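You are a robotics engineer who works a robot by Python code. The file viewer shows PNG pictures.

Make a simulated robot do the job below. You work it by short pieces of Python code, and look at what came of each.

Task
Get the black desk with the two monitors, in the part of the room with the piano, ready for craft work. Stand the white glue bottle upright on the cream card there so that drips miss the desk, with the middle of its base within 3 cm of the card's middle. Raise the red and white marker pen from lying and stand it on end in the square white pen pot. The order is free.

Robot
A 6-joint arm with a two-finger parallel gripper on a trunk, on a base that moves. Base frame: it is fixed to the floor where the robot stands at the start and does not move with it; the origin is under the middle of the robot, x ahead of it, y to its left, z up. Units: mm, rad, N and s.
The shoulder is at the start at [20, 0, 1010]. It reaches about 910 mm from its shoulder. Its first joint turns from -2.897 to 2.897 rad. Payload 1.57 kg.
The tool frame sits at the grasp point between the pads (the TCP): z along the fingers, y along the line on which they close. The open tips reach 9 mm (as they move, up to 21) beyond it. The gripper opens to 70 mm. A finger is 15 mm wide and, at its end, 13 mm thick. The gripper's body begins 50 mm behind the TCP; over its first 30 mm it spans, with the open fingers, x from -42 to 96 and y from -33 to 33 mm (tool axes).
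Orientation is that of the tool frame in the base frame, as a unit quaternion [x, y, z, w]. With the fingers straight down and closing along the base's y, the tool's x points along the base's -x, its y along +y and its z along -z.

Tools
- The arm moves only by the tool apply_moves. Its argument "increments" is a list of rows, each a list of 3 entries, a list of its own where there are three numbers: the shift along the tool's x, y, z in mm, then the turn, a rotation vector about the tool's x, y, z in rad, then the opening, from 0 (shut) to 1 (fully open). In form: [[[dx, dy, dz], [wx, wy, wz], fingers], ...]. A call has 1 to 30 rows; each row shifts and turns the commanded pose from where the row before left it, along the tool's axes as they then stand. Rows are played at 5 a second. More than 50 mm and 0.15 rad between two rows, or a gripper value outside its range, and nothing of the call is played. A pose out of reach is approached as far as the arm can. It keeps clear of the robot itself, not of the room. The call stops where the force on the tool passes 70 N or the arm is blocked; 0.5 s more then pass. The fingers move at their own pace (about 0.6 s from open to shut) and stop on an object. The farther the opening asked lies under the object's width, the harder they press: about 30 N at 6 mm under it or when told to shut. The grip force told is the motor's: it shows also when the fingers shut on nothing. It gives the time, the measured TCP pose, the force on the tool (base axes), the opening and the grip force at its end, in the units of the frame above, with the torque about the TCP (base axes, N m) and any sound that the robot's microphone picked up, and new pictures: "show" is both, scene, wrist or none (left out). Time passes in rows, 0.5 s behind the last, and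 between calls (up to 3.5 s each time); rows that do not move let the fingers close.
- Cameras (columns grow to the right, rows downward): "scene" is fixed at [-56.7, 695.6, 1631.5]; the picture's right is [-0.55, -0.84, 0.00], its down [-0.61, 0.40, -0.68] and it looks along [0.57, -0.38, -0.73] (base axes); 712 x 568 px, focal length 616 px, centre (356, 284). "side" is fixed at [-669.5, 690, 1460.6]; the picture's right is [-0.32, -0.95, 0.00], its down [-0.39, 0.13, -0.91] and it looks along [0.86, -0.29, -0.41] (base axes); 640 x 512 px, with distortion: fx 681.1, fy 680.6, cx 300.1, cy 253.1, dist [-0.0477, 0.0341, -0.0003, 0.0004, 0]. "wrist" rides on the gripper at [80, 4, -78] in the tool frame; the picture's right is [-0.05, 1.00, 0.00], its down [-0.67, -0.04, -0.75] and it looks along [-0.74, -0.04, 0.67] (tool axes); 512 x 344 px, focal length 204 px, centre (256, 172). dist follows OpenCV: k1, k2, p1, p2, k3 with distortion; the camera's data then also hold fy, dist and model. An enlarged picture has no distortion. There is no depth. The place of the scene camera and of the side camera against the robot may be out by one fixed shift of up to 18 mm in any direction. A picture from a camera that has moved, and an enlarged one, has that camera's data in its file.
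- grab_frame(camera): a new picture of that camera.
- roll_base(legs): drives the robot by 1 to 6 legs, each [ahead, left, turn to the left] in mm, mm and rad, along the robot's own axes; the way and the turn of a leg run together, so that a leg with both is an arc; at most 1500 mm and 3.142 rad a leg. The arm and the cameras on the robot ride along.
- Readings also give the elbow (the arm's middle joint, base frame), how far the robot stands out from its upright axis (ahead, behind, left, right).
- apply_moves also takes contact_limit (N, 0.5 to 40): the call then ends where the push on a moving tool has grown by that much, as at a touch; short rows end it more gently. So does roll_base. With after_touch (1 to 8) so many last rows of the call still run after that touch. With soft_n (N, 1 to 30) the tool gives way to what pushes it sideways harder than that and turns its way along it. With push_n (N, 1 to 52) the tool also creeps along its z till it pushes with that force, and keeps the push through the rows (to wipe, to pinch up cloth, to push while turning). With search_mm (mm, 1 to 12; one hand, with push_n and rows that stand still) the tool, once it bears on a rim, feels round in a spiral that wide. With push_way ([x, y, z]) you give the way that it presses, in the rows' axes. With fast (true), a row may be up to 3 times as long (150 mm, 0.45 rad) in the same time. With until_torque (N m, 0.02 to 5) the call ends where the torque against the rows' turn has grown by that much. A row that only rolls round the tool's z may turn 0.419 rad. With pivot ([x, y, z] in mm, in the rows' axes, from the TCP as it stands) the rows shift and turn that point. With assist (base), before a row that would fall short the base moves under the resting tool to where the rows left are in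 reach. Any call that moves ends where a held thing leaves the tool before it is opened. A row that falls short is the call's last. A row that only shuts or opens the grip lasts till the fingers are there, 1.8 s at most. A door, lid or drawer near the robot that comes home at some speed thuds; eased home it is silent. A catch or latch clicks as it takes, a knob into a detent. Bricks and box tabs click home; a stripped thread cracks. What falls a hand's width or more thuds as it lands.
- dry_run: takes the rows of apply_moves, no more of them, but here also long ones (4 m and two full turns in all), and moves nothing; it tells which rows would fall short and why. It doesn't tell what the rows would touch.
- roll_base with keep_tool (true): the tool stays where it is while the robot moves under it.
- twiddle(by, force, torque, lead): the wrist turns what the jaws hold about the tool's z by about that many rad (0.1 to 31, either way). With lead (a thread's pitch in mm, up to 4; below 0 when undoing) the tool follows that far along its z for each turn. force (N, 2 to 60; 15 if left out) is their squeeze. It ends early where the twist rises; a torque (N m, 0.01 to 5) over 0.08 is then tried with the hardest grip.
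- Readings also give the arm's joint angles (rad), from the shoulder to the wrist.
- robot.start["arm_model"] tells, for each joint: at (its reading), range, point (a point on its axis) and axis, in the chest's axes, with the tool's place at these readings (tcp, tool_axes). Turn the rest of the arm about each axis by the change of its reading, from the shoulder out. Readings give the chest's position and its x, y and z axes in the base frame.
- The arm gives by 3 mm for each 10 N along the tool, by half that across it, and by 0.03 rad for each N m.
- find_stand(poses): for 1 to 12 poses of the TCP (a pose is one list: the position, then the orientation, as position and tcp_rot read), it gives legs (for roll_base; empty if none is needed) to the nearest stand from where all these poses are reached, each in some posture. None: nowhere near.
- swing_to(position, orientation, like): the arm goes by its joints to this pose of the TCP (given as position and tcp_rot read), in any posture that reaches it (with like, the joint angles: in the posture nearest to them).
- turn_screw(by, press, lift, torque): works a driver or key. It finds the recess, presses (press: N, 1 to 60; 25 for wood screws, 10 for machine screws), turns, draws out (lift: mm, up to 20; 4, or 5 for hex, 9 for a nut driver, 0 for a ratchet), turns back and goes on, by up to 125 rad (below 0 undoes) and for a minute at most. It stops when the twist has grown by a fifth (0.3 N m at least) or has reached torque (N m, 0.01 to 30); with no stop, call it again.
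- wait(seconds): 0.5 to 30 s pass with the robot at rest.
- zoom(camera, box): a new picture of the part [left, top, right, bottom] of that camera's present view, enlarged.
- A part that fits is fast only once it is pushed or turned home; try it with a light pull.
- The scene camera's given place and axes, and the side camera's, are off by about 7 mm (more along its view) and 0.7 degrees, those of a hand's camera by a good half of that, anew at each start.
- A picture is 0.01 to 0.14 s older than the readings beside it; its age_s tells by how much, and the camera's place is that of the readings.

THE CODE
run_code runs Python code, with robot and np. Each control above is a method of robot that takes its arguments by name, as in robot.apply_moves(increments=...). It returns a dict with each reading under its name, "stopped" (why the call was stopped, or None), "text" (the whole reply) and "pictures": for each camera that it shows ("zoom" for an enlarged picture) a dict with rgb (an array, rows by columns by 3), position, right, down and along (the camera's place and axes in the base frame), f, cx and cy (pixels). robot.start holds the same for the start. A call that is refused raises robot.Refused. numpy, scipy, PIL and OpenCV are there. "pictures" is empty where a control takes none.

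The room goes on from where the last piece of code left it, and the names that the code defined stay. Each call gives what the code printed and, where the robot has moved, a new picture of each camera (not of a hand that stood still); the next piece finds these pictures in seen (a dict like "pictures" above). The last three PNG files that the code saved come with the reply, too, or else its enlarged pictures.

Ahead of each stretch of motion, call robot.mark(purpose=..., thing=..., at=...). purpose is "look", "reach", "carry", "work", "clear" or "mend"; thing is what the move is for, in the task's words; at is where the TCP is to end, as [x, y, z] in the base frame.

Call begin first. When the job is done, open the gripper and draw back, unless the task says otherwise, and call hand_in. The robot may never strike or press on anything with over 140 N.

Request:
begin()

```text
The code runs in /workdir/runs/start0.
time: 0.0
position: [399.4, -159.0, 982.4]
tcp_rot: [0.001, 1.0, 0.0, -0.001]
contact_force: [0.0, -0.2, -0.1]
moment: [0.0, -0.02, 0.02]
finger_gap: 69.7
grasp_force: 0.1
joint angles: [0.4, 0.178, 0.0, 2.037, 0.0, 0.927, -0.4]
elbow: [110.8, -37.7, 1360.6]
robot x, y, heading: [-0.1, 1.0, 0.002]
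stands out: [456.0, 325.0, 295.0, 285.0]
chest position: [1.9, -0.1, 1009.2]
chest axes: [[1.0, 0.0, -0.0009], [0.0, 1.0, -0.0002], [0.0009, 0.0002, 1.0]]
at 0 s; pictures: scene, wrist, side
```

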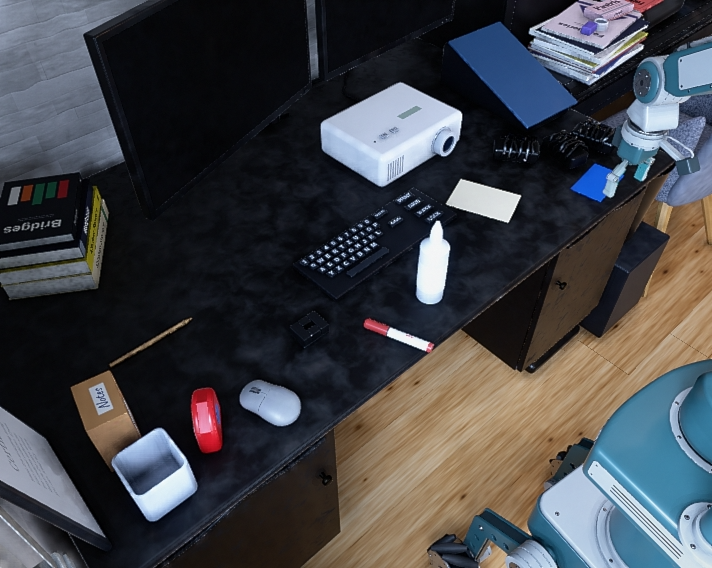

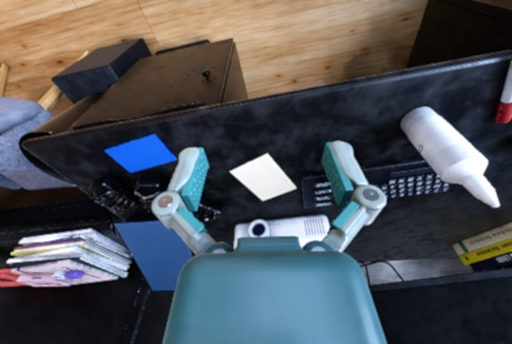

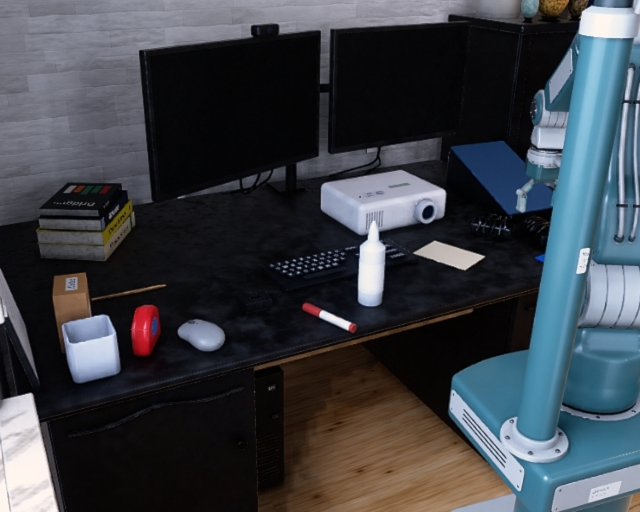

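```python
import json
S=robot.start
for k,v in S.items():
    if k not in('pictures',): print(k,v)
for c,p in S['pictures'].items():
    print(c,{k:v for k,v in p.items() if k!='rgb'})
from PIL import Image
def z(cam,box,name):
    r=robot.zoom(camera=cam,box=box); p=r['pictures']['zoom']
    Image.fromarray(p['rgb']).save(name); print(name,p['rgb'].shape,{k:v for k,v in p.items() if k!='rgb'}); return p
z1=z('scene',[340,170,540,370],'z1.png')
z2=z('scene',[60,350,260,550],'z2.png')
z3=z('side',[285,200,495,350],'z3.png')
```

```text
stopped None
text time: 0.0
position: [399.4, -159.0, 982.4]
tcp_rot: [0.001, 1.0, 0.0, -0.001]
contact_force: [0.0, -0.2, -0.1]
moment: [0.0, -0.02, 0.02]
finger_gap: 69.7
grasp_force: 0.1
joint angles: [0.4, 0.178, 0.0, 2.037, 0.0, 0.927, -0.4]
elbow: [110.8, -37.7, 1360.6]
robot x, y, heading: [-0.1, 1.0, 0.002]
stands out: [456.0, 325.0, 295.0, 285.0]
chest position: [1.9, -0.1, 1009.2]
chest axes: [[1.0, 0.0, -0.0009], [0.0, 1.0, -0.0002], [0.0009, 0.0002, 1.0]]
time 0.0
position [399.4, -159.0, 982.4]
tcp_rot [0.001, 1.0, 0.0, -0.001]
contact_force [0.0, -0.2, -0.1]
moment [0.0, -0.02, 0.02]
finger_gap 69.7
grasp_force 0.1
joint angles [0.4, 0.178, 0.0, 2.037, 0.0, 0.927, -0.4]
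elbow [110.8, -37.7, 1360.6]
robot x, y, heading [-0.1, 1.0, 0.002]
stands out [456.0, 325.0, 295.0, 285.0]
chest position [1.9, -0.1, 1009.2]
chest axes [[1.0, 0.0, -0.0009], [0.0, 1.0, -0.0002], [0.0009, 0.0002, 1.0]]
arm_model {'at': [0.39968, 0.17733, 0.0, 2.03732, -0.00017, 0.92694, -0.39968], 'range': [[-2.86234, 2.86234], [-1.46608, 2.05949], [0.0, 0.0], [0.03491, 2.56563], [-2.86234, 2.86234], [-2.00713, 2.00713], [-3.00197, 3.00197]], 'point': [[19.2, -0.2, -166.4], [19.0, -0.2, 1.1], [36.6, -7.7, 108.1], [112.1, -39.7, 351.0], [217.5, -84.2, 312.7], [396.9, -159.9, 166.8], [396.9, -159.9, 96.8]], 'axis': [[0.0009, 0.0002, -1.0], [0.3891, 0.9212, 0.0005], [0.0, 0.0, 0.0], [0.3891, 0.9212, 0.0005], [0.7373, -0.3111, -0.5997], [0.3891, 0.9212, 0.0005], [0.0009, 0.0001, -1.0]], 'slides': [False, False, False, False, False, False, False], 'tcp': [397.1, -159.9, -24.3], 'tool_axes': [[-1.0, 0.0, -0.0009], [0.0, 1.0, 0.0001], [0.0009, 0.0001, -1.0]]}
scene {'position': array([ -56.7,  695.6, 1631.5]), 'right': array([-0.5501, -0.8351,  0.    ]), 'down': array([-0.6104,  0.4021, -0.6824]), 'along': array([ 0.5699, -0.3754, -0.731 ]), 'f': 615.8, 'cx': 356.0, 'cy': 284.0, 'age_s': 0.071}
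wrist {'position': array([ 318.8, -155.2, 1061.1]), 'right': array([ 0.0535,  0.9986, -0.0013]), 'down': array([ 0.6665, -0.0348,  0.7448]), 'along': array([ 0.7437, -0.0407, -0.6673]), 'f': 203.5, 'cx': 256.0, 'cy': 172.0, 'age_s': 0.042}
side {'position': array([-669.5,  690. , 1460.6]), 'right': array([-0.3163, -0.9487,  0.    ]), 'down': array([-0.3922,  0.1308, -0.9105]), 'along': array([ 0.8638, -0.288 , -0.4134]), 'f': 681.1, 'cx': 300.1, 'cy': 253.1, 'fy': 680.6, 'dist': array([-0.0477,  0.0341, -0.0003,  0.0004,  0.    ]), 'model': 'radial', 'age_s': 0.104}
z1.png (568, 712, 3) {'position': array([ -56.7,  695.6, 1631.5]), 'right': array([-0.5501, -0.8351,  0.    ]), 'down': array([-0.6104,  0.4021, -0.6824]), 'along': array([ 0.5699, -0.3754, -0.731 ]), 'f': 1749.0, 'cx': 117.4, 'cy': 323.8, 'age_s': 0.071}
z2.png (568, 712, 3) {'position': array([ -56.7,  695.6, 1631.5]), 'right': array([-0.5501, -0.8351,  0.    ]), 'down': array([-0.6104,  0.4021, -0.6824]), 'along': array([ 0.5699, -0.3754, -0.731 ]), 'f': 1749.0, 'cx': 912.6, 'cy': -187.4, 'age_s': 0.071}
z3.png (512, 640, 3) {'position': array([-669.5,  690. , 1460.6]), 'right': array([-0.3163, -0.9487,  0.    ]), 'down': array([-0.3922,  0.1308, -0.9105]), 'along': array([ 0.8638, -0.288 , -0.4134]), 'f': 2067.4, 'cx': 45.7, 'cy': 189.0, 'age_s': 0.104}
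at 0 s; pictures: z1.png, z2.png, z3.png
```

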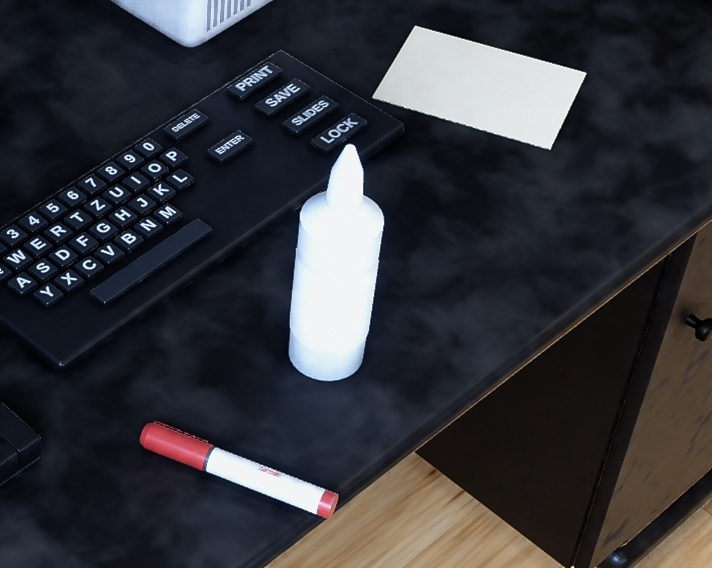

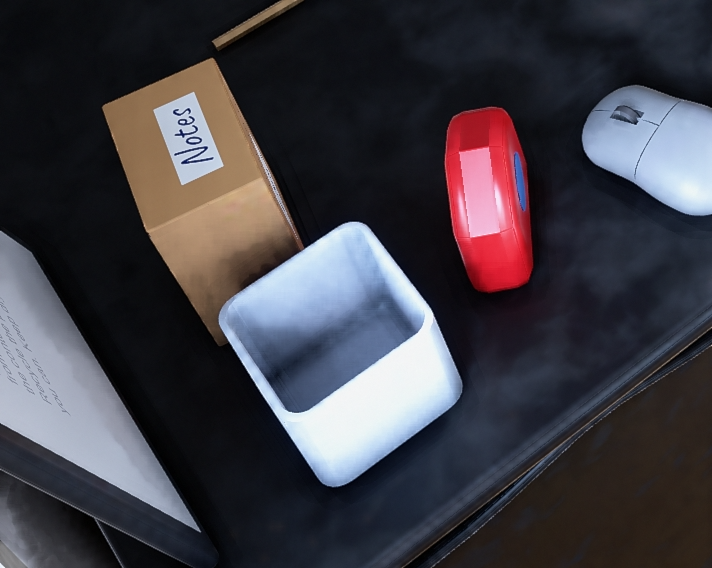

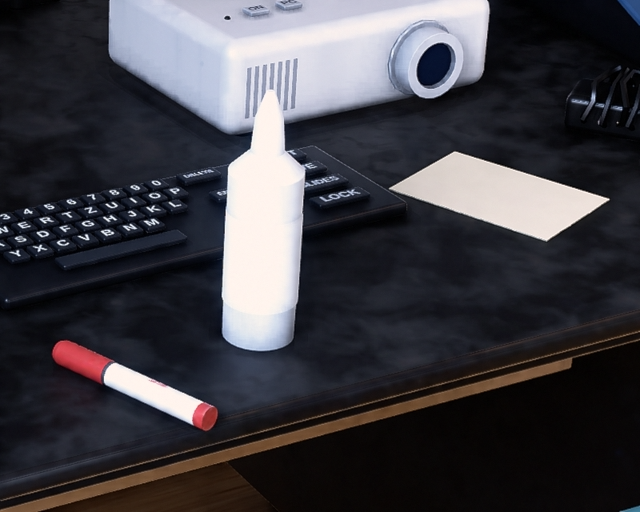

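```python
z4=z('side',[30,270,180,390],'z4.png')
z5=z('wrist',[384,40,512,230],'z5.png')
z6=z('wrist',[200,125,330,215],'z6.png')
```

```text
z4.png (512, 640, 3) {'position': array([-669.5,  690. , 1460.6]), 'right': array([-0.3163, -0.9487,  0.    ]), 'down': array([-0.3922,  0.1308, -0.9105]), 'along': array([ 0.8638, -0.288 , -0.4134]), 'f': 2864.3, 'cx': 1146.0, 'cy': -70.3, 'age_s': 0.104}
z5.png (344, 512, 3) {'position': array([ 318.8, -155.2, 1061.1]), 'right': array([ 0.0535,  0.9986, -0.0013]), 'down': array([ 0.6665, -0.0348,  0.7448]), 'along': array([ 0.7437, -0.0407, -0.6673]), 'f': 368.4, 'cx': 48.5, 'cy': 239.0, 'age_s': 0.042}
z6.png (344, 512, 3) {'position': array([ 318.8, -155.2, 1061.1]), 'right': array([ 0.0535,  0.9986, -0.0013]), 'down': array([ 0.6665, -0.0348,  0.7448]), 'along': array([ 0.7437, -0.0407, -0.6673]), 'f': 777.8, 'cx': 221.6, 'cy': 179.6, 'age_s': 0.042}
at 0 s; pictures: z4.png, z5.png, z6.png
```

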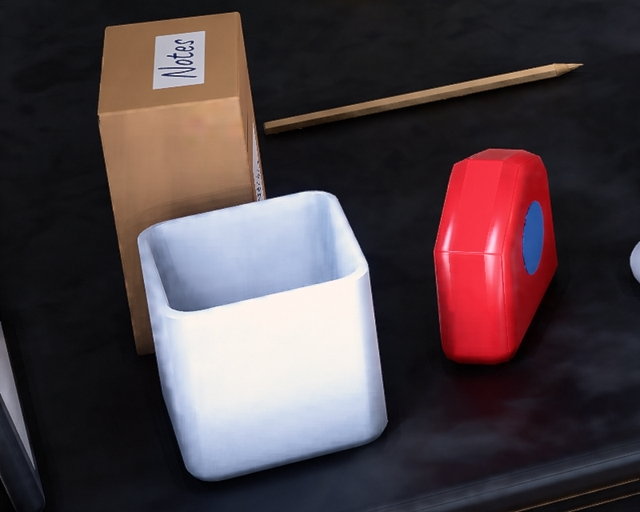

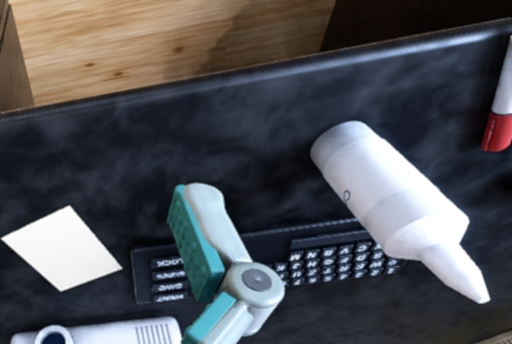

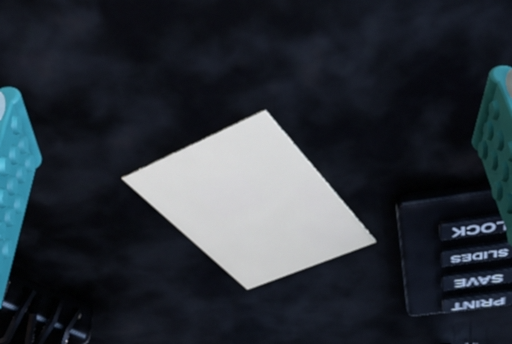

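```python
def ray(p,u,v):
    d=p['along']+p['right']*(u-p['cx'])/p['f']+p['down']*(v-p['cy'])/p.get('fy',p['f'])
    return np.array(p['position'],float),d/np.linalg.norm(d)
def tri(*obs):
    A=np.zeros((3,3));b=np.zeros(3);R=[ray(*o) for o in obs]
    for o,d in R:
        M=np.eye(3)-np.outer(d,d);A+=M;b+=M@o
    x=np.linalg.solve(A,b)
    return x.round(1),[round(float(np.linalg.norm(np.cross(x-o,d))),1) for o,d in R]
def onz(p,u,v,zz):
    o,d=ray(p,u,v);return (o+d*(zz-o[2])/d[2]).round(1)
def proj(p,X):
    d=np.array(X,float)-p['position'];w=d@p['along']
    return np.array([p['cx']+p['f']*(d@p['right'])/w,p['cy']+p['f']*(d@p['down'])/w])
pts={'A':[(z1,415,26),(z3,455,152),(z6,248,289)],
'B':[(z1,587,72),(z3,609,199),(z6,122,178)],
'C':[(z1,552,149),(z3,547,240),(z6,266,110)],
'D':[(z1,373,97),(z3,390,189),(z6,376,241)],
'tip':[(z1,350,145),(z3,271,90),(z5,486,300)],
'capend':[(z1,144,433),(z3,57,350),(z5,495,150)]}
for k,o in pts.items():
    print(k,'all',tri(*o),'sc+sd',tri(*o[:2]),'sc+wr',tri(o[0],o[2]),'sd+wr',tri(o[1],o[2]))
print('mk tail',tri((z1,331,505),(z3,208,417)))
print('mk ring',tri((z1,207,458),(z3,107,372)))
for a,b in [((222,312),(140,236)),((354,224),(328,193)),((433,312),(368,270)),((295,416),(177,317))]:
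    print('rim',tri((z2,*a),(z4,*b)))
print('bot',tri((z2,335,487),(z4,205,480)),tri((z2,461,392),(z4,386,428)))
```

```text
A all (array([ 784.9, -161.9,  744.5]), [8.9, 8.0, 3.4]) sc+sd (array([ 786.7, -164.1,  741. ]), [8.2, 8.2]) sc+wr (array([ 791.9, -160.4,  738.6]), [4.7, 4.7]) sd+wr (array([ 772.8, -162.1,  754.3]), [2.2, 2.2])
B all (array([ 661. , -236.2,  744.4]), [7.1, 8.4, 4.5]) sc+sd (array([ 666.4, -243.6,  737.3]), [7.2, 7.2]) sc+wr (array([ 666.5, -234.5,  740. ]), [3.8, 3.8]) sd+wr (array([ 649.8, -234. ,  754.5]), [4.7, 4.7])
C all (array([ 608.8, -148.1,  744.2]), [7.0, 7.2, 5.0]) sc+sd (array([ 609.6, -151.1,  740.2]), [6.6, 6.6]) sc+wr (array([ 613.6, -146.1,  739.8]), [4.4, 4.4]) sd+wr (array([ 603.5, -149.1,  751.2]), [4.4, 4.4])
D all (array([734.4, -74.9, 743.3]), [8.2, 6.8, 3.4]) sc+sd (array([732.2, -74. , 742.8]), [7.3, 7.3]) sc+wr (array([740. , -72.8, 737.9]), [4.5, 4.5]) sd+wr (array([727.5, -77.1, 750.6]), [1.8, 1.8])
tip all (array([543.5, 125.4, 927.2]), [6.6, 6.1, 1.0]) sc+sd (array([536.5, 130. , 932. ]), [6.0, 6.0]) sc+wr (array([545.3, 128.7, 923.5]), [2.6, 2.6]) sd+wr (array([542.2, 121.4, 930.3]), [1.8, 1.8])
capend all (array([550.4, 276.2, 747.7]), [8.0, 2.7, 6.0]) sc+sd (array([534.3, 283. , 758.6]), [2.8, 2.8]) sc+wr (array([551. , 277.7, 745.4]), [6.8, 6.8]) sd+wr (array([554.2, 274.3, 749.9]), [1.8, 1.8])
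mk tail (array([425.6, 214.1, 752.3]), [3.3, 3.3])
mk ring (array([496. , 259.9, 757.2]), [3.1, 3.1])
rim (array([469.1, 758.6, 837.1]), [3.6, 3.6])
rim (array([478.4, 683.4, 839.1]), [0.3, 0.3])
rim (array([413.1, 670.4, 835.5]), [1.9, 1.9])
rim (array([399. , 746.2, 835.9]), [2.7, 2.7])
bot (array([397.2, 746.3, 757.3]), [2.0, 2.0]) (array([407.1, 672.4, 760.7]), [1.0, 1.0])
at 0 s; pictures: none, as the robot has not moved
```

```python
from scipy.spatial.transform import Rotation as Rot
from scipy.optimize import least_squares
AM=S['arm_model']; q0=np.array(AM['at']); PT=np.array(AM['point']); AX=np.array(AM['axis']); RG=np.array(AM['range'])
CH=np.array(S['chest position']); CA=np.array(S['chest axes']).T
def fk(q,allp=False):
    R=np.eye(3);t=np.zeros(3);ps=[]
    for i in range(7):
        ps.append(R@PT[i]+t)
        if i==2: continue
        Ri=Rot.from_rotvec(AX[i]/np.linalg.norm(AX[i])*(q[i]-q0[i])).as_matrix()
        t=R@(PT[i]-Ri@PT[i])+t; R=R@Ri
    p=CA@(R@np.array(AM['tcp'])+t)+CH; Rt=CA@R@np.array(AM['tool_axes']).T
    if allp: return p,Rt,[CA@x+CH for x in ps]
    return p,Rt
def ik(p,R,qi):
    idx=[0,1,3,4,5,6]
    def f(x):
        q=np.zeros(7);q[idx]=x;pp,RR=fk(q)
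        return np.r_[pp-p,200*Rot.from_matrix(RR@R.T).as_rotvec(),0.01*(x-np.array(qi)[idx])]
    s=least_squares(f,np.clip(np.array(qi)[idx],RG[idx,0]+1e-4,RG[idx,1]-1e-4),bounds=(RG[idx,0],RG[idx,1]))
    q=np.zeros(7);q[idx]=s.x;return q,np.linalg.norm(s.fun[:6])
def RT(yaw,pitch,roll=0):
    # pitch: angle of fingers below horizontal (deg), yaw: heading; camera on the robot's side / underneath
    y,p=np.radians([yaw,pitch]); zt=np.array([np.cos(y)*np.cos(p),np.sin(y)*np.cos(p),-np.sin(p)])
    yt=np.array([-np.sin(y),np.cos(y),0]); xt=np.cross(yt,zt)
    return np.c_[xt,yt,zt]@Rot.from_rotvec([0,0,np.radians(roll)]).as_matrix()
print(fk(q0))
for nm,p,R in [('bottle',[538,125,850],RT(13.5,30)),('card',[697,-155,850],RT(-13,30)),('mk30',[525,270,755],RT(29,120)),('mk40',[525,270,755],RT(29,130)),('pot30',[440,715,860],RT(59.5,30)),('pot40',[440,715,860],RT(59.5,40)),('pot40 up',[440,715,980],RT(59.5,40))]:
    q,e=ik(np.array(p,float),R,q0);print(nm,q.round(2),round(e,2))
g1=z('scene',[580,110,712,216],'g1.png')
g2=z('side',[490,130,600,218],'g2.png')
g3=z('wrist',[130,110,410,290],'g3.png')
```

```text
(array([ 398.97813, -160.00486,  984.57459]), array([[-1.00000081e+00,  9.00000000e-08,  0.00000000e+00],
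       [-1.80000000e-07,  1.00000002e+00, -1.00000000e-04],
       [ 0.00000000e+00, -1.00000000e-04, -1.00000083e+00]]))
bottle [-0.24  0.62  0.    2.27  0.   -0.8  -0.  ] 0.0
card [ 0.22  0.85  0.    1.7   0.   -0.46 -0.  ] 0.0
mk30 [-0.49  1.23  0.    0.96 -0.01  1.48 -0.01] 0.0
mk40 [-0.49  1.38  0.    0.69 -0.01  1.77 -0.01] 0.0
pot30 [-1.04  1.15  0.    1.02  0.04 -0.07 -0.03] 0.0
pot40 [-1.04  1.17  0.    0.89 -0.01  0.21  0.01] 0.0
pot40 up [-1.04  1.02  0.    0.84 -0.01  0.41  0.01] 0.0
g1.png (568, 712, 3) {'position': array([ -56.7,  695.6, 1631.5]), 'right': array([-0.5501, -0.8351,  0.    ]), 'down': array([-0.6104,  0.4021, -0.6824]), 'along': array([ 0.5699, -0.3754, -0.731 ]), 'f': 3300.0, 'cx': -1195.6, 'cy': 932.4, 'age_s': 0.071}
g2.png (512, 640, 3) {'position': array([-669.5,  690. , 1460.6]), 'right': array([-0.3163, -0.9487,  0.    ]), 'down': array([-0.3922,  0.1308, -0.9105]), 'along': array([ 0.8638, -0.288 , -0.4134]), 'f': 3894.6, 'cx': -1089.6, 'cy': 711.8, 'age_s': 0.104}
g3.png (344, 512, 3) {'position': array([ 318.8, -155.2, 1061.1]), 'right': array([ 0.0535,  0.9986, -0.0013]), 'down': array([ 0.6665, -0.0348,  0.7448]), 'along': array([ 0.7437, -0.0407, -0.6673]), 'f': 372.1, 'cx': 230.4, 'cy': 120.8, 'age_s': 0.042}
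at 0 s; pictures: g1.png, g2.png, g3.png
```

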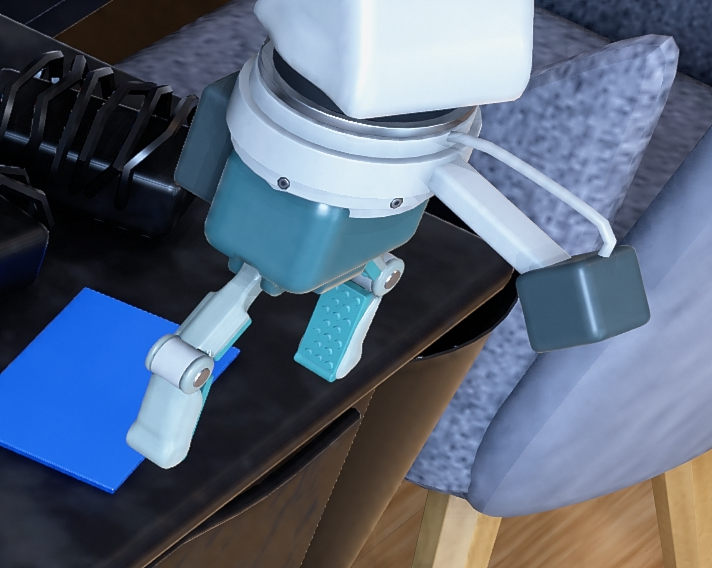

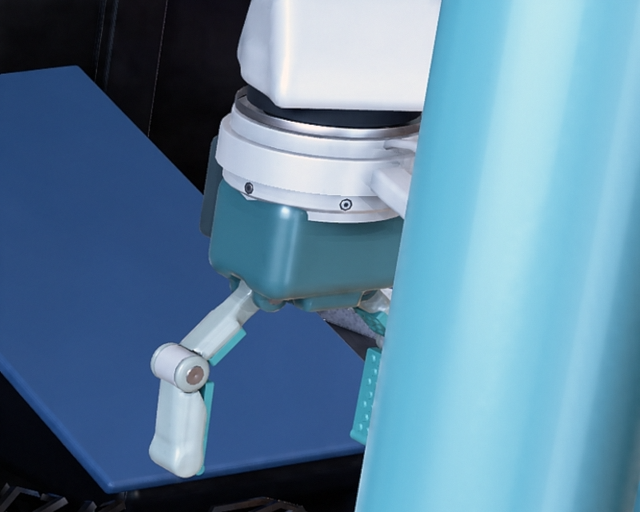

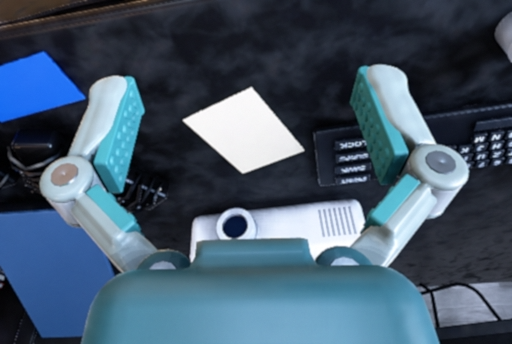

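```python
m1=z('scene',[340,290,460,386],'m1.png')
m2=z('side',[280,275,388,361],'m2.png')
b1=z('scene',[375,215,495,311],'b1.png')
```

```text
m1.png (568, 712, 3) {'position': array([ -56.7,  695.6, 1631.5]), 'right': array([-0.5501, -0.8351,  0.    ]), 'down': array([-0.6104,  0.4021, -0.6824]), 'along': array([ 0.5699, -0.3754, -0.731 ]), 'f': 3643.8, 'cx': 95.7, 'cy': -35.5, 'age_s': 0.071}
m2.png (512, 640, 3) {'position': array([-669.5,  690. , 1460.6]), 'right': array([-0.3163, -0.9487,  0.    ]), 'down': array([-0.3922,  0.1308, -0.9105]), 'along': array([ 0.8638, -0.288 , -0.4134]), 'f': 4028.8, 'cx': 118.9, 'cy': -129.1, 'age_s': 0.104}
b1.png (568, 712, 3) {'position': array([ -56.7,  695.6, 1631.5]), 'right': array([-0.5501, -0.8351,  0.    ]), 'down': array([-0.6104,  0.4021, -0.6824]), 'along': array([ 0.5699, -0.3754, -0.731 ]), 'f': 3643.8, 'cx': -111.4, 'cy': 408.2, 'age_s': 0.071}
at 0 s; pictures: m1.png, m2.png, b1.png
```

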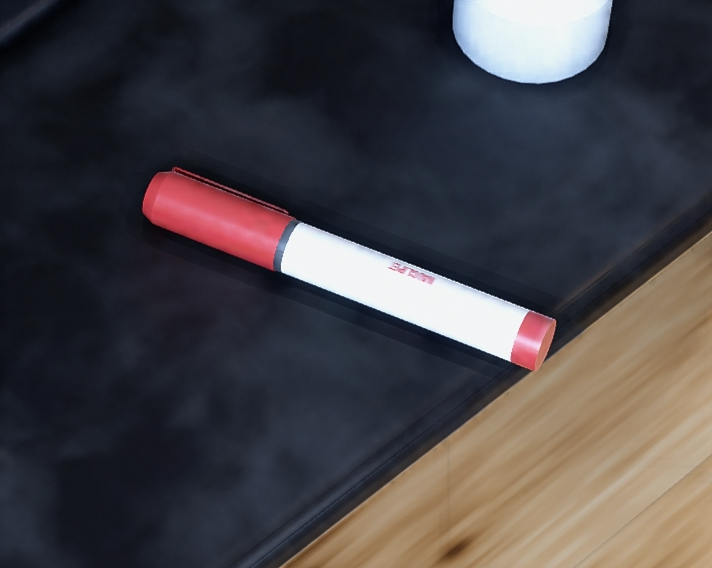

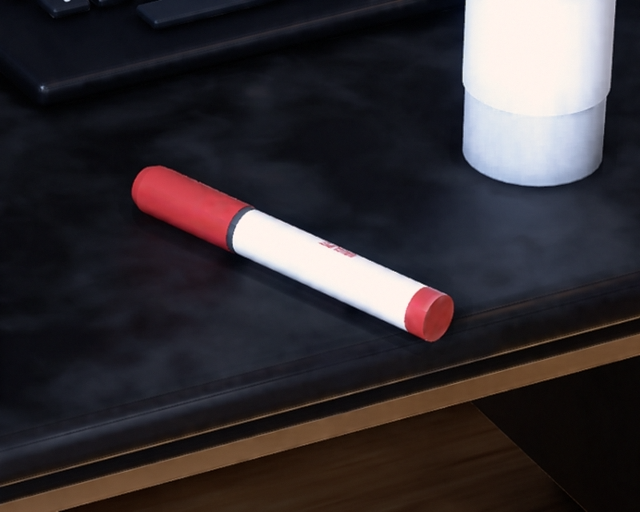

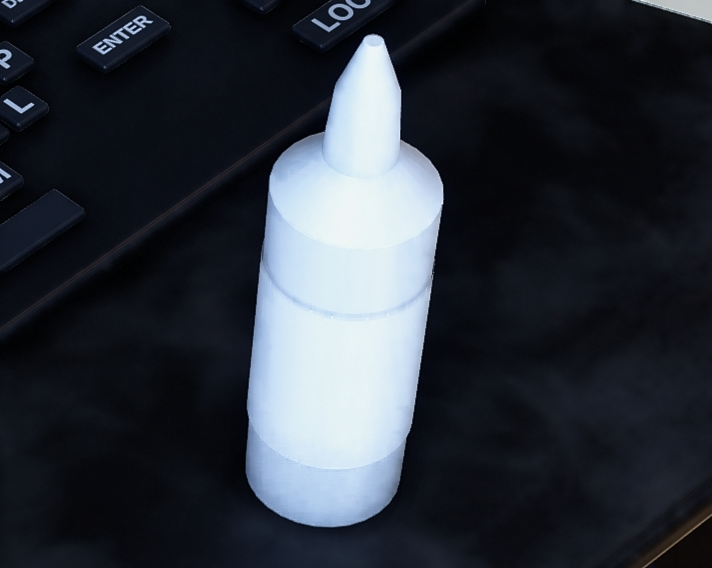

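```python
b2=z('side',[310,215,430,311],'b2.png')
b3=z('wrist',[360,100,512,215],'b3.png')
w4=z('wrist',[90,115,218,235],'w4.png')
```

```text
b2.png (512, 640, 3) {'position': array([-669.5,  690. , 1460.6]), 'right': array([-0.3163, -0.9487,  0.    ]), 'down': array([-0.3922,  0.1308, -0.9105]), 'along': array([ 0.8638, -0.288 , -0.4134]), 'f': 3624.2, 'cx': -52.7, 'cy': 203.0, 'age_s': 0.104}
b3.png (344, 512, 3) {'position': array([ 318.8, -155.2, 1061.1]), 'right': array([ 0.0535,  0.9986, -0.0013]), 'down': array([ 0.6665, -0.0348,  0.7448]), 'along': array([ 0.7437, -0.0407, -0.6673]), 'f': 608.7, 'cx': -253.8, 'cy': 215.4, 'age_s': 0.042}
w4.png (344, 512, 3) {'position': array([ 318.8, -155.2, 1061.1]), 'right': array([ 0.0535,  0.9986, -0.0013]), 'down': array([ 0.6665, -0.0348,  0.7448]), 'along': array([ 0.7437, -0.0407, -0.6673]), 'f': 583.3, 'cx': 548.4, 'cy': 163.4, 'age_s': 0.042}
at 0 s; pictures: b2.png, b3.png, w4.png
```

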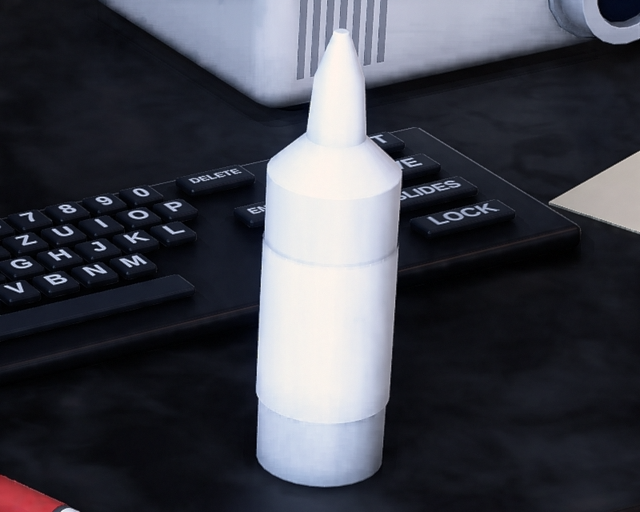

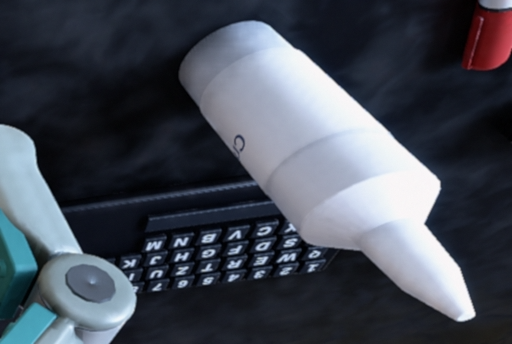

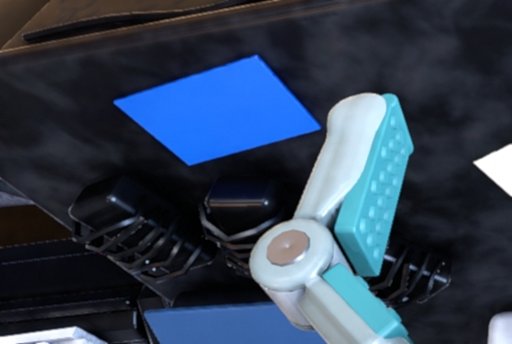

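```python
def pose_of(r): return np.array(r['position'],float),Rot.from_quat(r['tcp_rot']).as_matrix()
P0,R0=pose_of(S)
for p in (z1,z2,g1,m1,b1): p['cam']='scene'
for p in (z3,z4,g2,m2,b2): p['cam']='side'
for p in (z5,z6,g3,b3,w4): p['cam']='wrist';p['Rt']=R0
print([onz(g1,*a,745) for a in [(86,288),(240,350),(113,492)]],[onz(w4,*a,745) for a in [(191,165),(320,128),(256,55),(114,102)]])
def cor(p,V):
    c=p['cam'];e=V[c];q=dict(p)
    if c=='wrist': dp=p['Rt']@e[:3]; Rr=Rot.from_rotvec(p['Rt']@e[3:]/1000).as_matrix()
    else: dp=e[:3]+V['shift']; Rr=Rot.from_rotvec(e[3:]/1000).as_matrix()
    q['position']=p['position']+dp
    for k in('right','down','along'): q[k]=Rr@p[k]
    return q
SIG={'scene':0.35,'side':0.35,'wrist':0.5}; F0={'scene':616,'side':681,'wrist':204}
def rp(V,p,u,v,X,s=1): return (proj(cor(p,V),X)-[u,v])*F0[p['cam']]/p['f']/SIG[p['cam']]/s
def rsil(V,p,u,v,X,a,r,s=1):
    o,d=ray(cor(p,V),u,v);n=np.cross(d,a);n/=np.linalg.norm(n)
    return [(abs((X-o)@n)-r)/np.linalg.norm(X-o)*F0[p['cam']]/SIG[p['cam']]/s]
def rcirc(V,p,u,v,X,r,s=1):
    o,d=ray(cor(p,V),u,v);Y=o+d*(X[2]-o[2])/d[2]
    return [(np.linalg.norm(Y-X)-r)*abs(d[2])/np.linalg.norm(X-o)*F0[p['cam']]/SIG[p['cam']]/s]
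init={'scene':np.zeros(6),'side':np.zeros(6),'wrist':np.zeros(6),'shift':np.zeros(3),'zd':[745.],'bot':[540,125,25,183.],
'A':[785,-162.],'B':[661,-236.],'C':[609,-148.],'D':[734,-75.],'pin':[10,42,-25.],'mk':[430,212,0.5,8.5,9.2],'b1':[650,-420.],'b2':[600,-350.],'b3':[520,-380.],'pad':[7.5,35,9.]}
extra=[]
def resid(V):
    r=[];zd=V['zd'][0];Z=np.array([0,0,1.])
    for c,sp,sr in(('scene',5,8),('side',5,8),('wrist',2.5,4.5)): r+=list(V[c][:3]/sp)+list(V[c][3:]/sr)
    r+=list(V['shift']/8)
    for k in 'ABCD':
        for o in pts[k]: r+=list(rp(V,*o,np.r_[V[k],zd+0.6]))
    for k,oo in {'b1':[(g1,86,288),(w4,191,165)],'b2':[(g1,240,350),(w4,320,128)],'b3':[(g1,113,492),(w4,256,55)]}.items():
        if k in USE:
            for o in oo: r+=list(rp(V,*o,np.r_[V[k],zd+1.5],1.5))
        else: r+=list(V[k]-init[k])
    bx,by,br,bh=V['bot'];B=np.array([bx,by,zd])
    for o in[(b1,373,41),(b2,342,31),(b3,467,317)]: r+=list(rp(V,*o,B+Z*bh))
    for o in[(b1,247,460),(b1,269,190),(b1,401,470),(b1,442,205),(b2,257,445),(b2,266,185),(b2,383,450),(b2,401,185),(b3,183,84),(b3,275,31),(b3,436,178),(b3,296,230)]: r+=rsil(V,*o,B,Z,br)
    for o in[(b1,325,527),(b2,320,487),(b3,215,30)]: r+=rcirc(V,*o,B,br,1.5)
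    mx,my,ma,mr,cr=V['mk'];a=np.array([np.cos(ma),np.sin(ma),0]);M=np.array([mx,my,zd+mr+0.4])
    for o in[(m1,546,345),(m2,437,317)]: r+=list(rp(V,*o,M))
    for o in[(m1,302,224),(m1,527,311),(m1,283,272),(m1,510,361),(m2,256,209),(m2,424,286),(m2,236,252),(m2,404,329)]: r+=rsil(V,*o,M,a,mr)
    for o in[(m1,168,173),(m1,155,224),(m2,162,167),(m2,140,210),(b3,462,62)]: r+=rsil(V,*o,M,a,cr,1.5)
    px,py,pz=V['pin']
    for o in[(g1,203,378),(g2,194,375),(g3,440,161)]: r+=list(rp(V,*o,P0+R0@[px,py,pz],1.5))
    for o in[(g1,393,276),(g3,65,174)]: r+=list(rp(V,*o,P0+R0@[px,-py,pz],1.5))
    ax,ay,az=V['pad']; r+=[(ax-7.5)/.5,(ay-35)/.5,(az-9)/1]
    for o,sx,sy in[((g1,333,381),1,-1),((g1,296,360),-1,-1),((g2,352,436),-1,-1),((g3,133,78),1,-1),((g3,144,109),-1,-1),((g3,360,68),1,1),((g3,350,101),-1,1)]: r+=list(rp(V,*o,P0+R0@[sx*ax,sy*ay,az],2.5))
    for f in extra: r+=list(f(V))
    return np.array(r)
def solve():
    ks=list(init);n=np.cumsum([0]+[len(init[k]) for k in ks])
    un=lambda x:{k:x[n[i]:n[i+1]] for i,k in enumerate(ks)}
    s=least_squares(lambda x:resid(un(x)),np.concatenate([np.array(init[k],float) for k in ks]),loss='soft_l1',f_scale=2,x_scale='jac')
    sd=un(np.sqrt(np.diag(np.linalg.inv(s.jac.T@s.jac))));V=un(s.x)
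    for k in ks: print(k,V[k].round(2),'+-',sd[k].round(1))
    print('cost',s.cost,len(s.fun),'big',[(i,round(x,1)) for i,x in enumerate(s.fun) if abs(x)>2.2]);return V
USE=[]
V=solve()
```

```text
[array([ 648.4, -458.6,  745. ]), array([ 579.7, -480. ,  745. ]), array([ 543.4, -357.5,  745. ])] [array([ 657.9, -465.7,  745. ]), array([ 621.7, -345.9,  745. ]), array([ 551.6, -365.2,  745. ]), array([ 587.8, -486.6,  745. ])]
scene [-3.77  4.42  7.5   4.44 -7.72 -7.48] +- [4.1 3.9 4.7 2.6 3.  3.6]
side [ 5.16 -2.6  -6.23 -1.63  4.19  5.47] +- [4.9 4.  4.6 2.1 2.9 3.7]
wrist [ 2.15 -4.08 -0.33 -2.26  3.21  2.57] +- [1.  0.5 1.3 2.9 2.7 3.5]
shift [2.76 4.02 1.83] +- [5.9 6.2 5.2]
zd [732.88] +- [2.7]
bot [550.72 129.45  26.35 189.99] +- [1.9 2.  0.3 1.5]
A [ 801.83 -166.24] +- [3.9 1.9]
B [ 674.8  -241.61] +- [3.  1.9]
C [ 620.97 -151.16] +- [2.5 1.5]
D [748.86 -76.61] +- [3.4 1.7]
pin [  7.96  45.48 -26.99] +- [1.  0.6 1.2]
mk [437.49 214.46   0.51   8.2    8.52] +- [1.8 2.6 0.  0.2 0.5]
b1 [ 650. -420.] +- [1. 1.]
b2 [ 600. -350.] +- [1. 1.]
b3 [ 520. -380.] +- [1. 1.]
pad [ 7.28 34.95  9.08] +- [0.3 0.4 0.9]
cost 12.669393343757298 116 big []
at 0 s; pictures: none, as the robot has not moved
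```

```python
USE=['b1','b3']
init['b4']=[588,-486.]
extra.append(lambda V:np.r_[rp(V,g1,240,350,np.r_[V['b4'],V['zd'][0]+1.5],1.5),rp(V,w4,114,102,np.r_[V['b4'],V['zd'][0]+1.5],1.5)])
V=solve()
C=lambda p:cor(p,V)
for a,b in [((222,312),(140,236)),((354,224),(328,193)),((433,312),(368,270)),((295,416),(177,317))]:
    print('rim',tri((C(z2),*a),(C(z4),*b)))
zd=V['zd'][0]
print('bot',tri((C(z2),335,487),(C(z4),205,480)),tri((C(z2),461,392),(C(z4),386,428)), onz(C(z2),335,487,zd),onz(C(z4),205,480,zd))
print('card',np.mean([V[k] for k in 'ABCD'],0))
sc=dict(S['pictures']['scene'],cam='scene')
print('edge',onz(C(sc),335,425,zd),onz(C(sc),650,183,zd))
print('cap end',onz(C(m1),147,198,zd+8.7),onz(C(m2),140,186,zd+8.7),'ring',onz(C(m1),288,246,zd+8.7))
# bottle heights
bx,by,br,bh=V['bot']
def hgt(p,u,v,r):
    o,d=ray(C(p),u,v);w=o[:2]-[bx,by];a=d[:2]@d[:2];b=2*w@d[:2];c=w@w-r*r;t=(-b-np.sqrt(b*b-4*a*c))/2/a;return round(o[2]+t*d[2]-zd,1)
print('label bottom',hgt(b2,323,423,br),'label top',hgt(b2,330,266,br),'shoulder',hgt(b2,333,200,br),'neck',hgt(b2,336,148,11.5))
print('box top',tri((C(z2),215,58),(C(z4),239,12)),tri((C(z2),148,233),(C(z4),99,115)))
p1=z('scene',[95,420,215,530],'p1.png');p1['cam']='scene'
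p2=z('side',[40,305,148,391],'p2.png');p2['cam']='side'
```

```text
scene [-3.75  4.71  7.36  3.76 -7.61 -7.44] +- [4.  3.9 4.7 2.3 2.9 3.4]
side [ 5.11 -2.73 -6.23 -1.73  4.04  5.42] +- [4.9 4.1 4.5 2.1 2.9 3.6]
wrist [ 2.08 -4.15 -0.29 -2.91  3.34  2.36] +- [1.  0.5 1.3 2.7 2.7 3.3]
shift [2.71 4.32 1.65] +- [5.8 6.2 5.2]
zd [733.06] +- [2.6]
bot [550.63 129.53  26.35 189.87] +- [1.9 2.  0.3 1.5]
A [ 801.64 -166.11] +- [3.7 1.8]
B [ 674.65 -241.49] +- [2.8 1.8]
C [ 620.81 -151.04] +- [2.4 1.4]
D [748.66 -76.49] +- [3.2 1.6]
pin [  7.95  45.46 -26.97] +- [1.  0.6 1.2]
mk [437.25 214.59   0.51   8.2    8.52] +- [1.8 2.5 0.  0.2 0.5]
b1 [ 662.17 -478.11] +- [3.3 3.6]
b2 [ 600. -350.] +- [1. 1.]
b3 [ 554.92 -374.4 ] +- [2.4 2.6]
pad [ 7.28 34.94  9.07] +- [0.3 0.4 0.9]
b4 [ 591.03 -499.2 ] +- [2.8 3.6]
cost 13.2361600012403 124 big []
rim (array([498.9, 768.2, 814.1]), [2.5, 2.5])
rim (array([507.5, 690.4, 816.9]), [0.0, 0.0])
rim (array([437.4, 677.1, 815.5]), [1.3, 1.3])
rim (array([423.8, 755.3, 815.2]), [1.1, 1.1])
bot (array([421.6, 755.4, 735.2]), [0.2, 0.2]) (array([430.7, 679.4, 739.6]), [0.1, 0.1]) [422.7 755.3 733.1] [424.8 755.8 733.1]
card [ 711.43845219 -158.78287626]
edge [407.6 443.2 733.1] [ 537.1 -527.6  733.1]
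cap end [554.8 282.8 741.8] [555.9 282.7 741.8] ring [513.6 257.1 741.8]
label bottom 29.4 label top 100.1 shoulder 128.9 neck 144.9
box top (array([617.4, 717.6, 859.5]), [1.6, 1.6]) (array([532.1, 780.2, 858.6]), [1.1, 1.1])
p1.png (568, 712, 3) {'position': array([ -56.7,  695.6, 1631.5]), 'right': array([-0.5501, -0.8351,  0.    ]), 'down': array([-0.6104,  0.4021, -0.6824]), 'along': array([ 0.5699, -0.3754, -0.731 ]), 'f': 3180.0, 'cx': 1393.9, 'cy': -702.3, 'age_s': 0.071}
p2.png (512, 640, 3) {'position': array([-669.5,  690. , 1460.6]), 'right': array([-0.3163, -0.9487,  0.    ]), 'down': array([-0.3922,  0.1308, -0.9105]), 'along': array([ 0.8638, -0.288 , -0.4134]), 'f': 3971.5, 'cx': 1529.3, 'cy': -301.6, 'age_s': 0.104}
at 0 s; pictures: p1.png, p2.png
```

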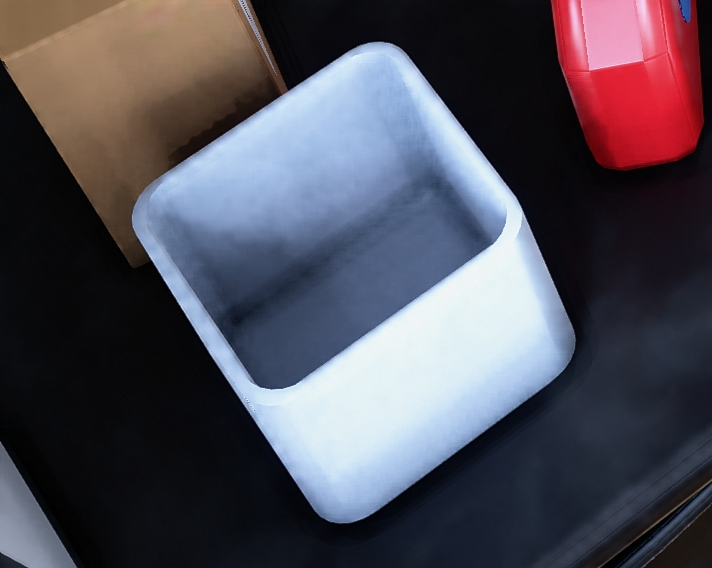

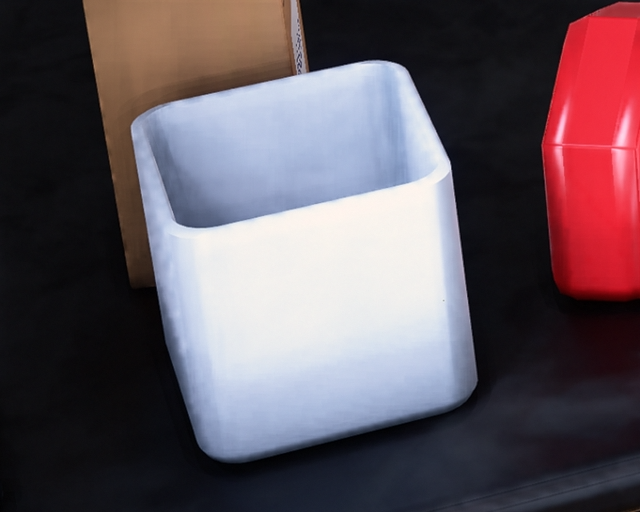

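```python
G=np.array([bx,by,zd+100]); yawb=np.degrees(np.arctan2(by,bx-21)); Rb=RT(yawb,30)
pre=G-75*Rb[:,2]
qp,e=ik(pre,Rb,[-0.24,0.62,0,2.27,0,-0.8,0]);print(pre,yawb,qp.round(2),e)
for s in np.linspace(0,1,9):
    p,R=fk(q0+(qp-q0)*s);print(round(s,2),p.round(),'cam',(p+R@[100,0,-65]).round(),'d bottle',np.hypot(*(p[:2]-G[:2])).round())
print(robot.find_stand(poses=[list(pre)+list(Rot.from_matrix(Rb).as_quat()),list(G)+list(Rot.from_matrix(Rb).as_quat())]))
```

```text
[487.53797103 114.10292361 870.55765407] 13.743257003839394 [-0.24  0.5   0.    2.44  0.   -0.85 -0.  ] 8.836195982043634e-08
0.0 [ 399. -160.  985.] cam [ 299. -160. 1050.] d bottle 327.0
0.12 [ 430. -136.  954.] cam [ 323. -136. 1007.] d bottle 291.0
0.25 [ 457. -107.  929.] cam [ 344. -110.  967.] d bottle 254.0
0.38 [479. -74. 908.] cam [362. -80. 931.] d bottle 216.0
0.5 [494. -38. 891.] cam [376. -48. 898.] d bottle 177.0
0.62 [503.  -0. 879.] cam [385. -15. 871.] d bottle 138.0
0.75 [505.  39. 872.] cam [390.  20. 848.] d bottle 102.0
0.88 [500.  77. 869.] cam [390.  54. 829.] d bottle 73.0
1.0 [488. 114. 871.] cam [384.  89. 816.] d bottle 65.0
{'stopped': None, 'text': 'legs: []', 'legs': [], 'pictures': {}}
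at 0 s; pictures: scene, wrist, side
```

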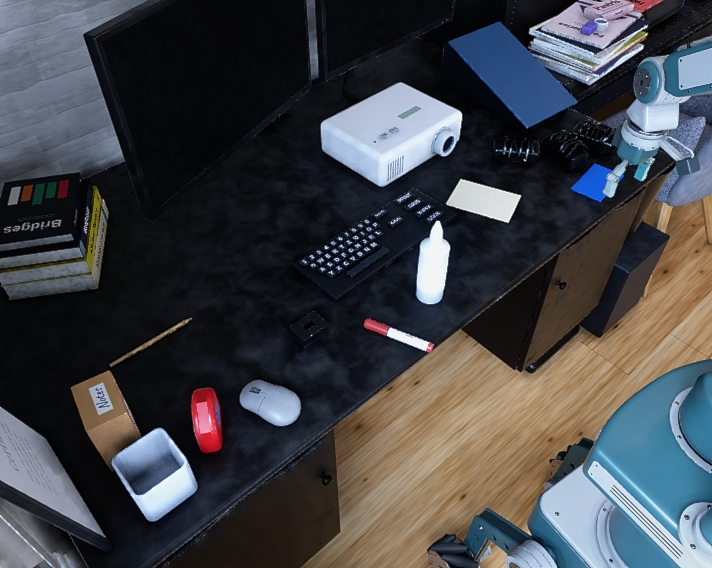

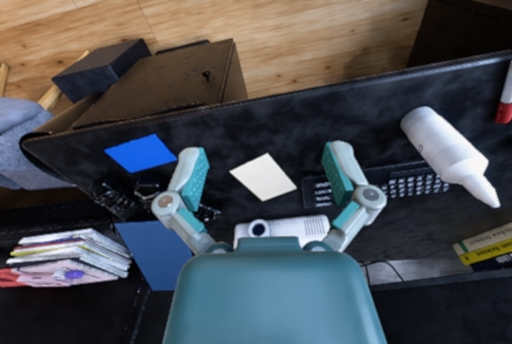

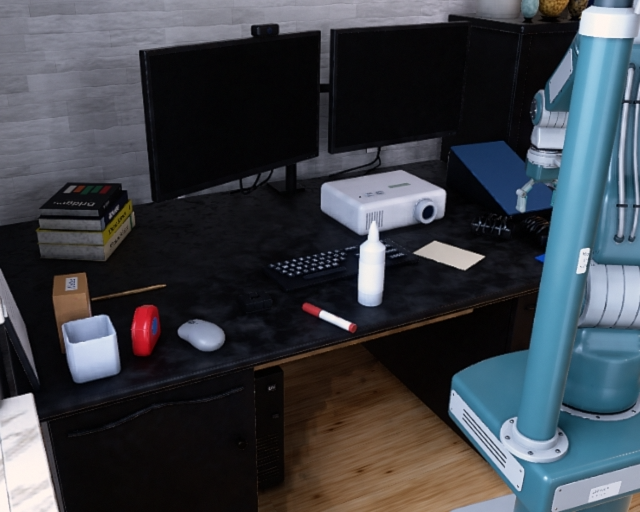

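```python
pre=G-85*Rb[:,2]
qp,e=ik(pre,Rb,qp)
quat=lambda R:[float(x) for x in Rot.from_matrix(R).as_quat()]
L=lambda a:[float(x) for x in a]
robot.mark(purpose='reach',thing='white glue bottle',at=L(G))
r=robot.swing_to(position=L(pre),orientation=quat(Rb),like=L(qp));print(r['text'])
P1,R1=pose_of(r)
w1=robot.grab_frame(camera='wrist')['pictures']['wrist'];w1['cam']='wrist';w1['Rt']=R1
im=Image.fromarray(w1['rgb']).resize((1536,1032),Image.BICUBIC);im.save('w1.png')
print('pred tip',proj(C(w1),[bx,by,zd+bh])*3,'base',proj(C(w1),[bx,by,zd])*3)
h1=z('scene',[380,210,560,354],'h1.png');h1['cam']='scene'
h2=z('side',[320,205,470,325],'h2.png');h2['cam']='side'
```

```text
time: 4.0
position: [479.0, 112.5, 874.8]
tcp_rot: [-0.103, 0.861, 0.06, 0.494]
contact_force: [0.5, -0.3, 0.0]
moment: [0.04, 0.01, 0.0]
finger_gap: 69.7
grasp_force: 0.0
joint angles: [-0.237, 0.464, 0.0, 2.473, 0.0, -0.84, 0.002]
elbow: [210.4, 44.6, 1318.0]
robot x, y, heading: [-0.1, 1.0, 0.002]
stands out: [501.0, 325.0, 296.0, 285.0]
chest position: [0.9, 1.0, 1008.9]
chest axes: [[1.0, 0.0, -0.0011], [0.0, 1.0, -0.0011], [0.0011, 0.0011, 1.0]]
pred tip [793.54598501 573.07509545] base [ 762.74571059 -187.39091908]
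h1.png (568, 712, 3) {'position': array([ -56.7,  695.6, 1631.5]), 'right': array([-0.5501, -0.8351,  0.    ]), 'down': array([-0.6104,  0.4021, -0.6824]), 'along': array([ 0.5699, -0.3754, -0.731 ]), 'f': 2429.2, 'cx': -93.7, 'cy': 291.9, 'age_s': 0.084}
h2.png (512, 640, 3) {'position': array([-669.5,  690. , 1460.6]), 'right': array([-0.3163, -0.9487,  0.    ]), 'down': array([-0.3922,  0.1308, -0.9105]), 'along': array([ 0.8638, -0.288 , -0.4134]), 'f': 2895.7, 'cx': -84.6, 'cy': 205.0, 'age_s': 0.05}
at 4 s; pictures: scene, wrist, side, w1.png, h1.png, h2.png
```

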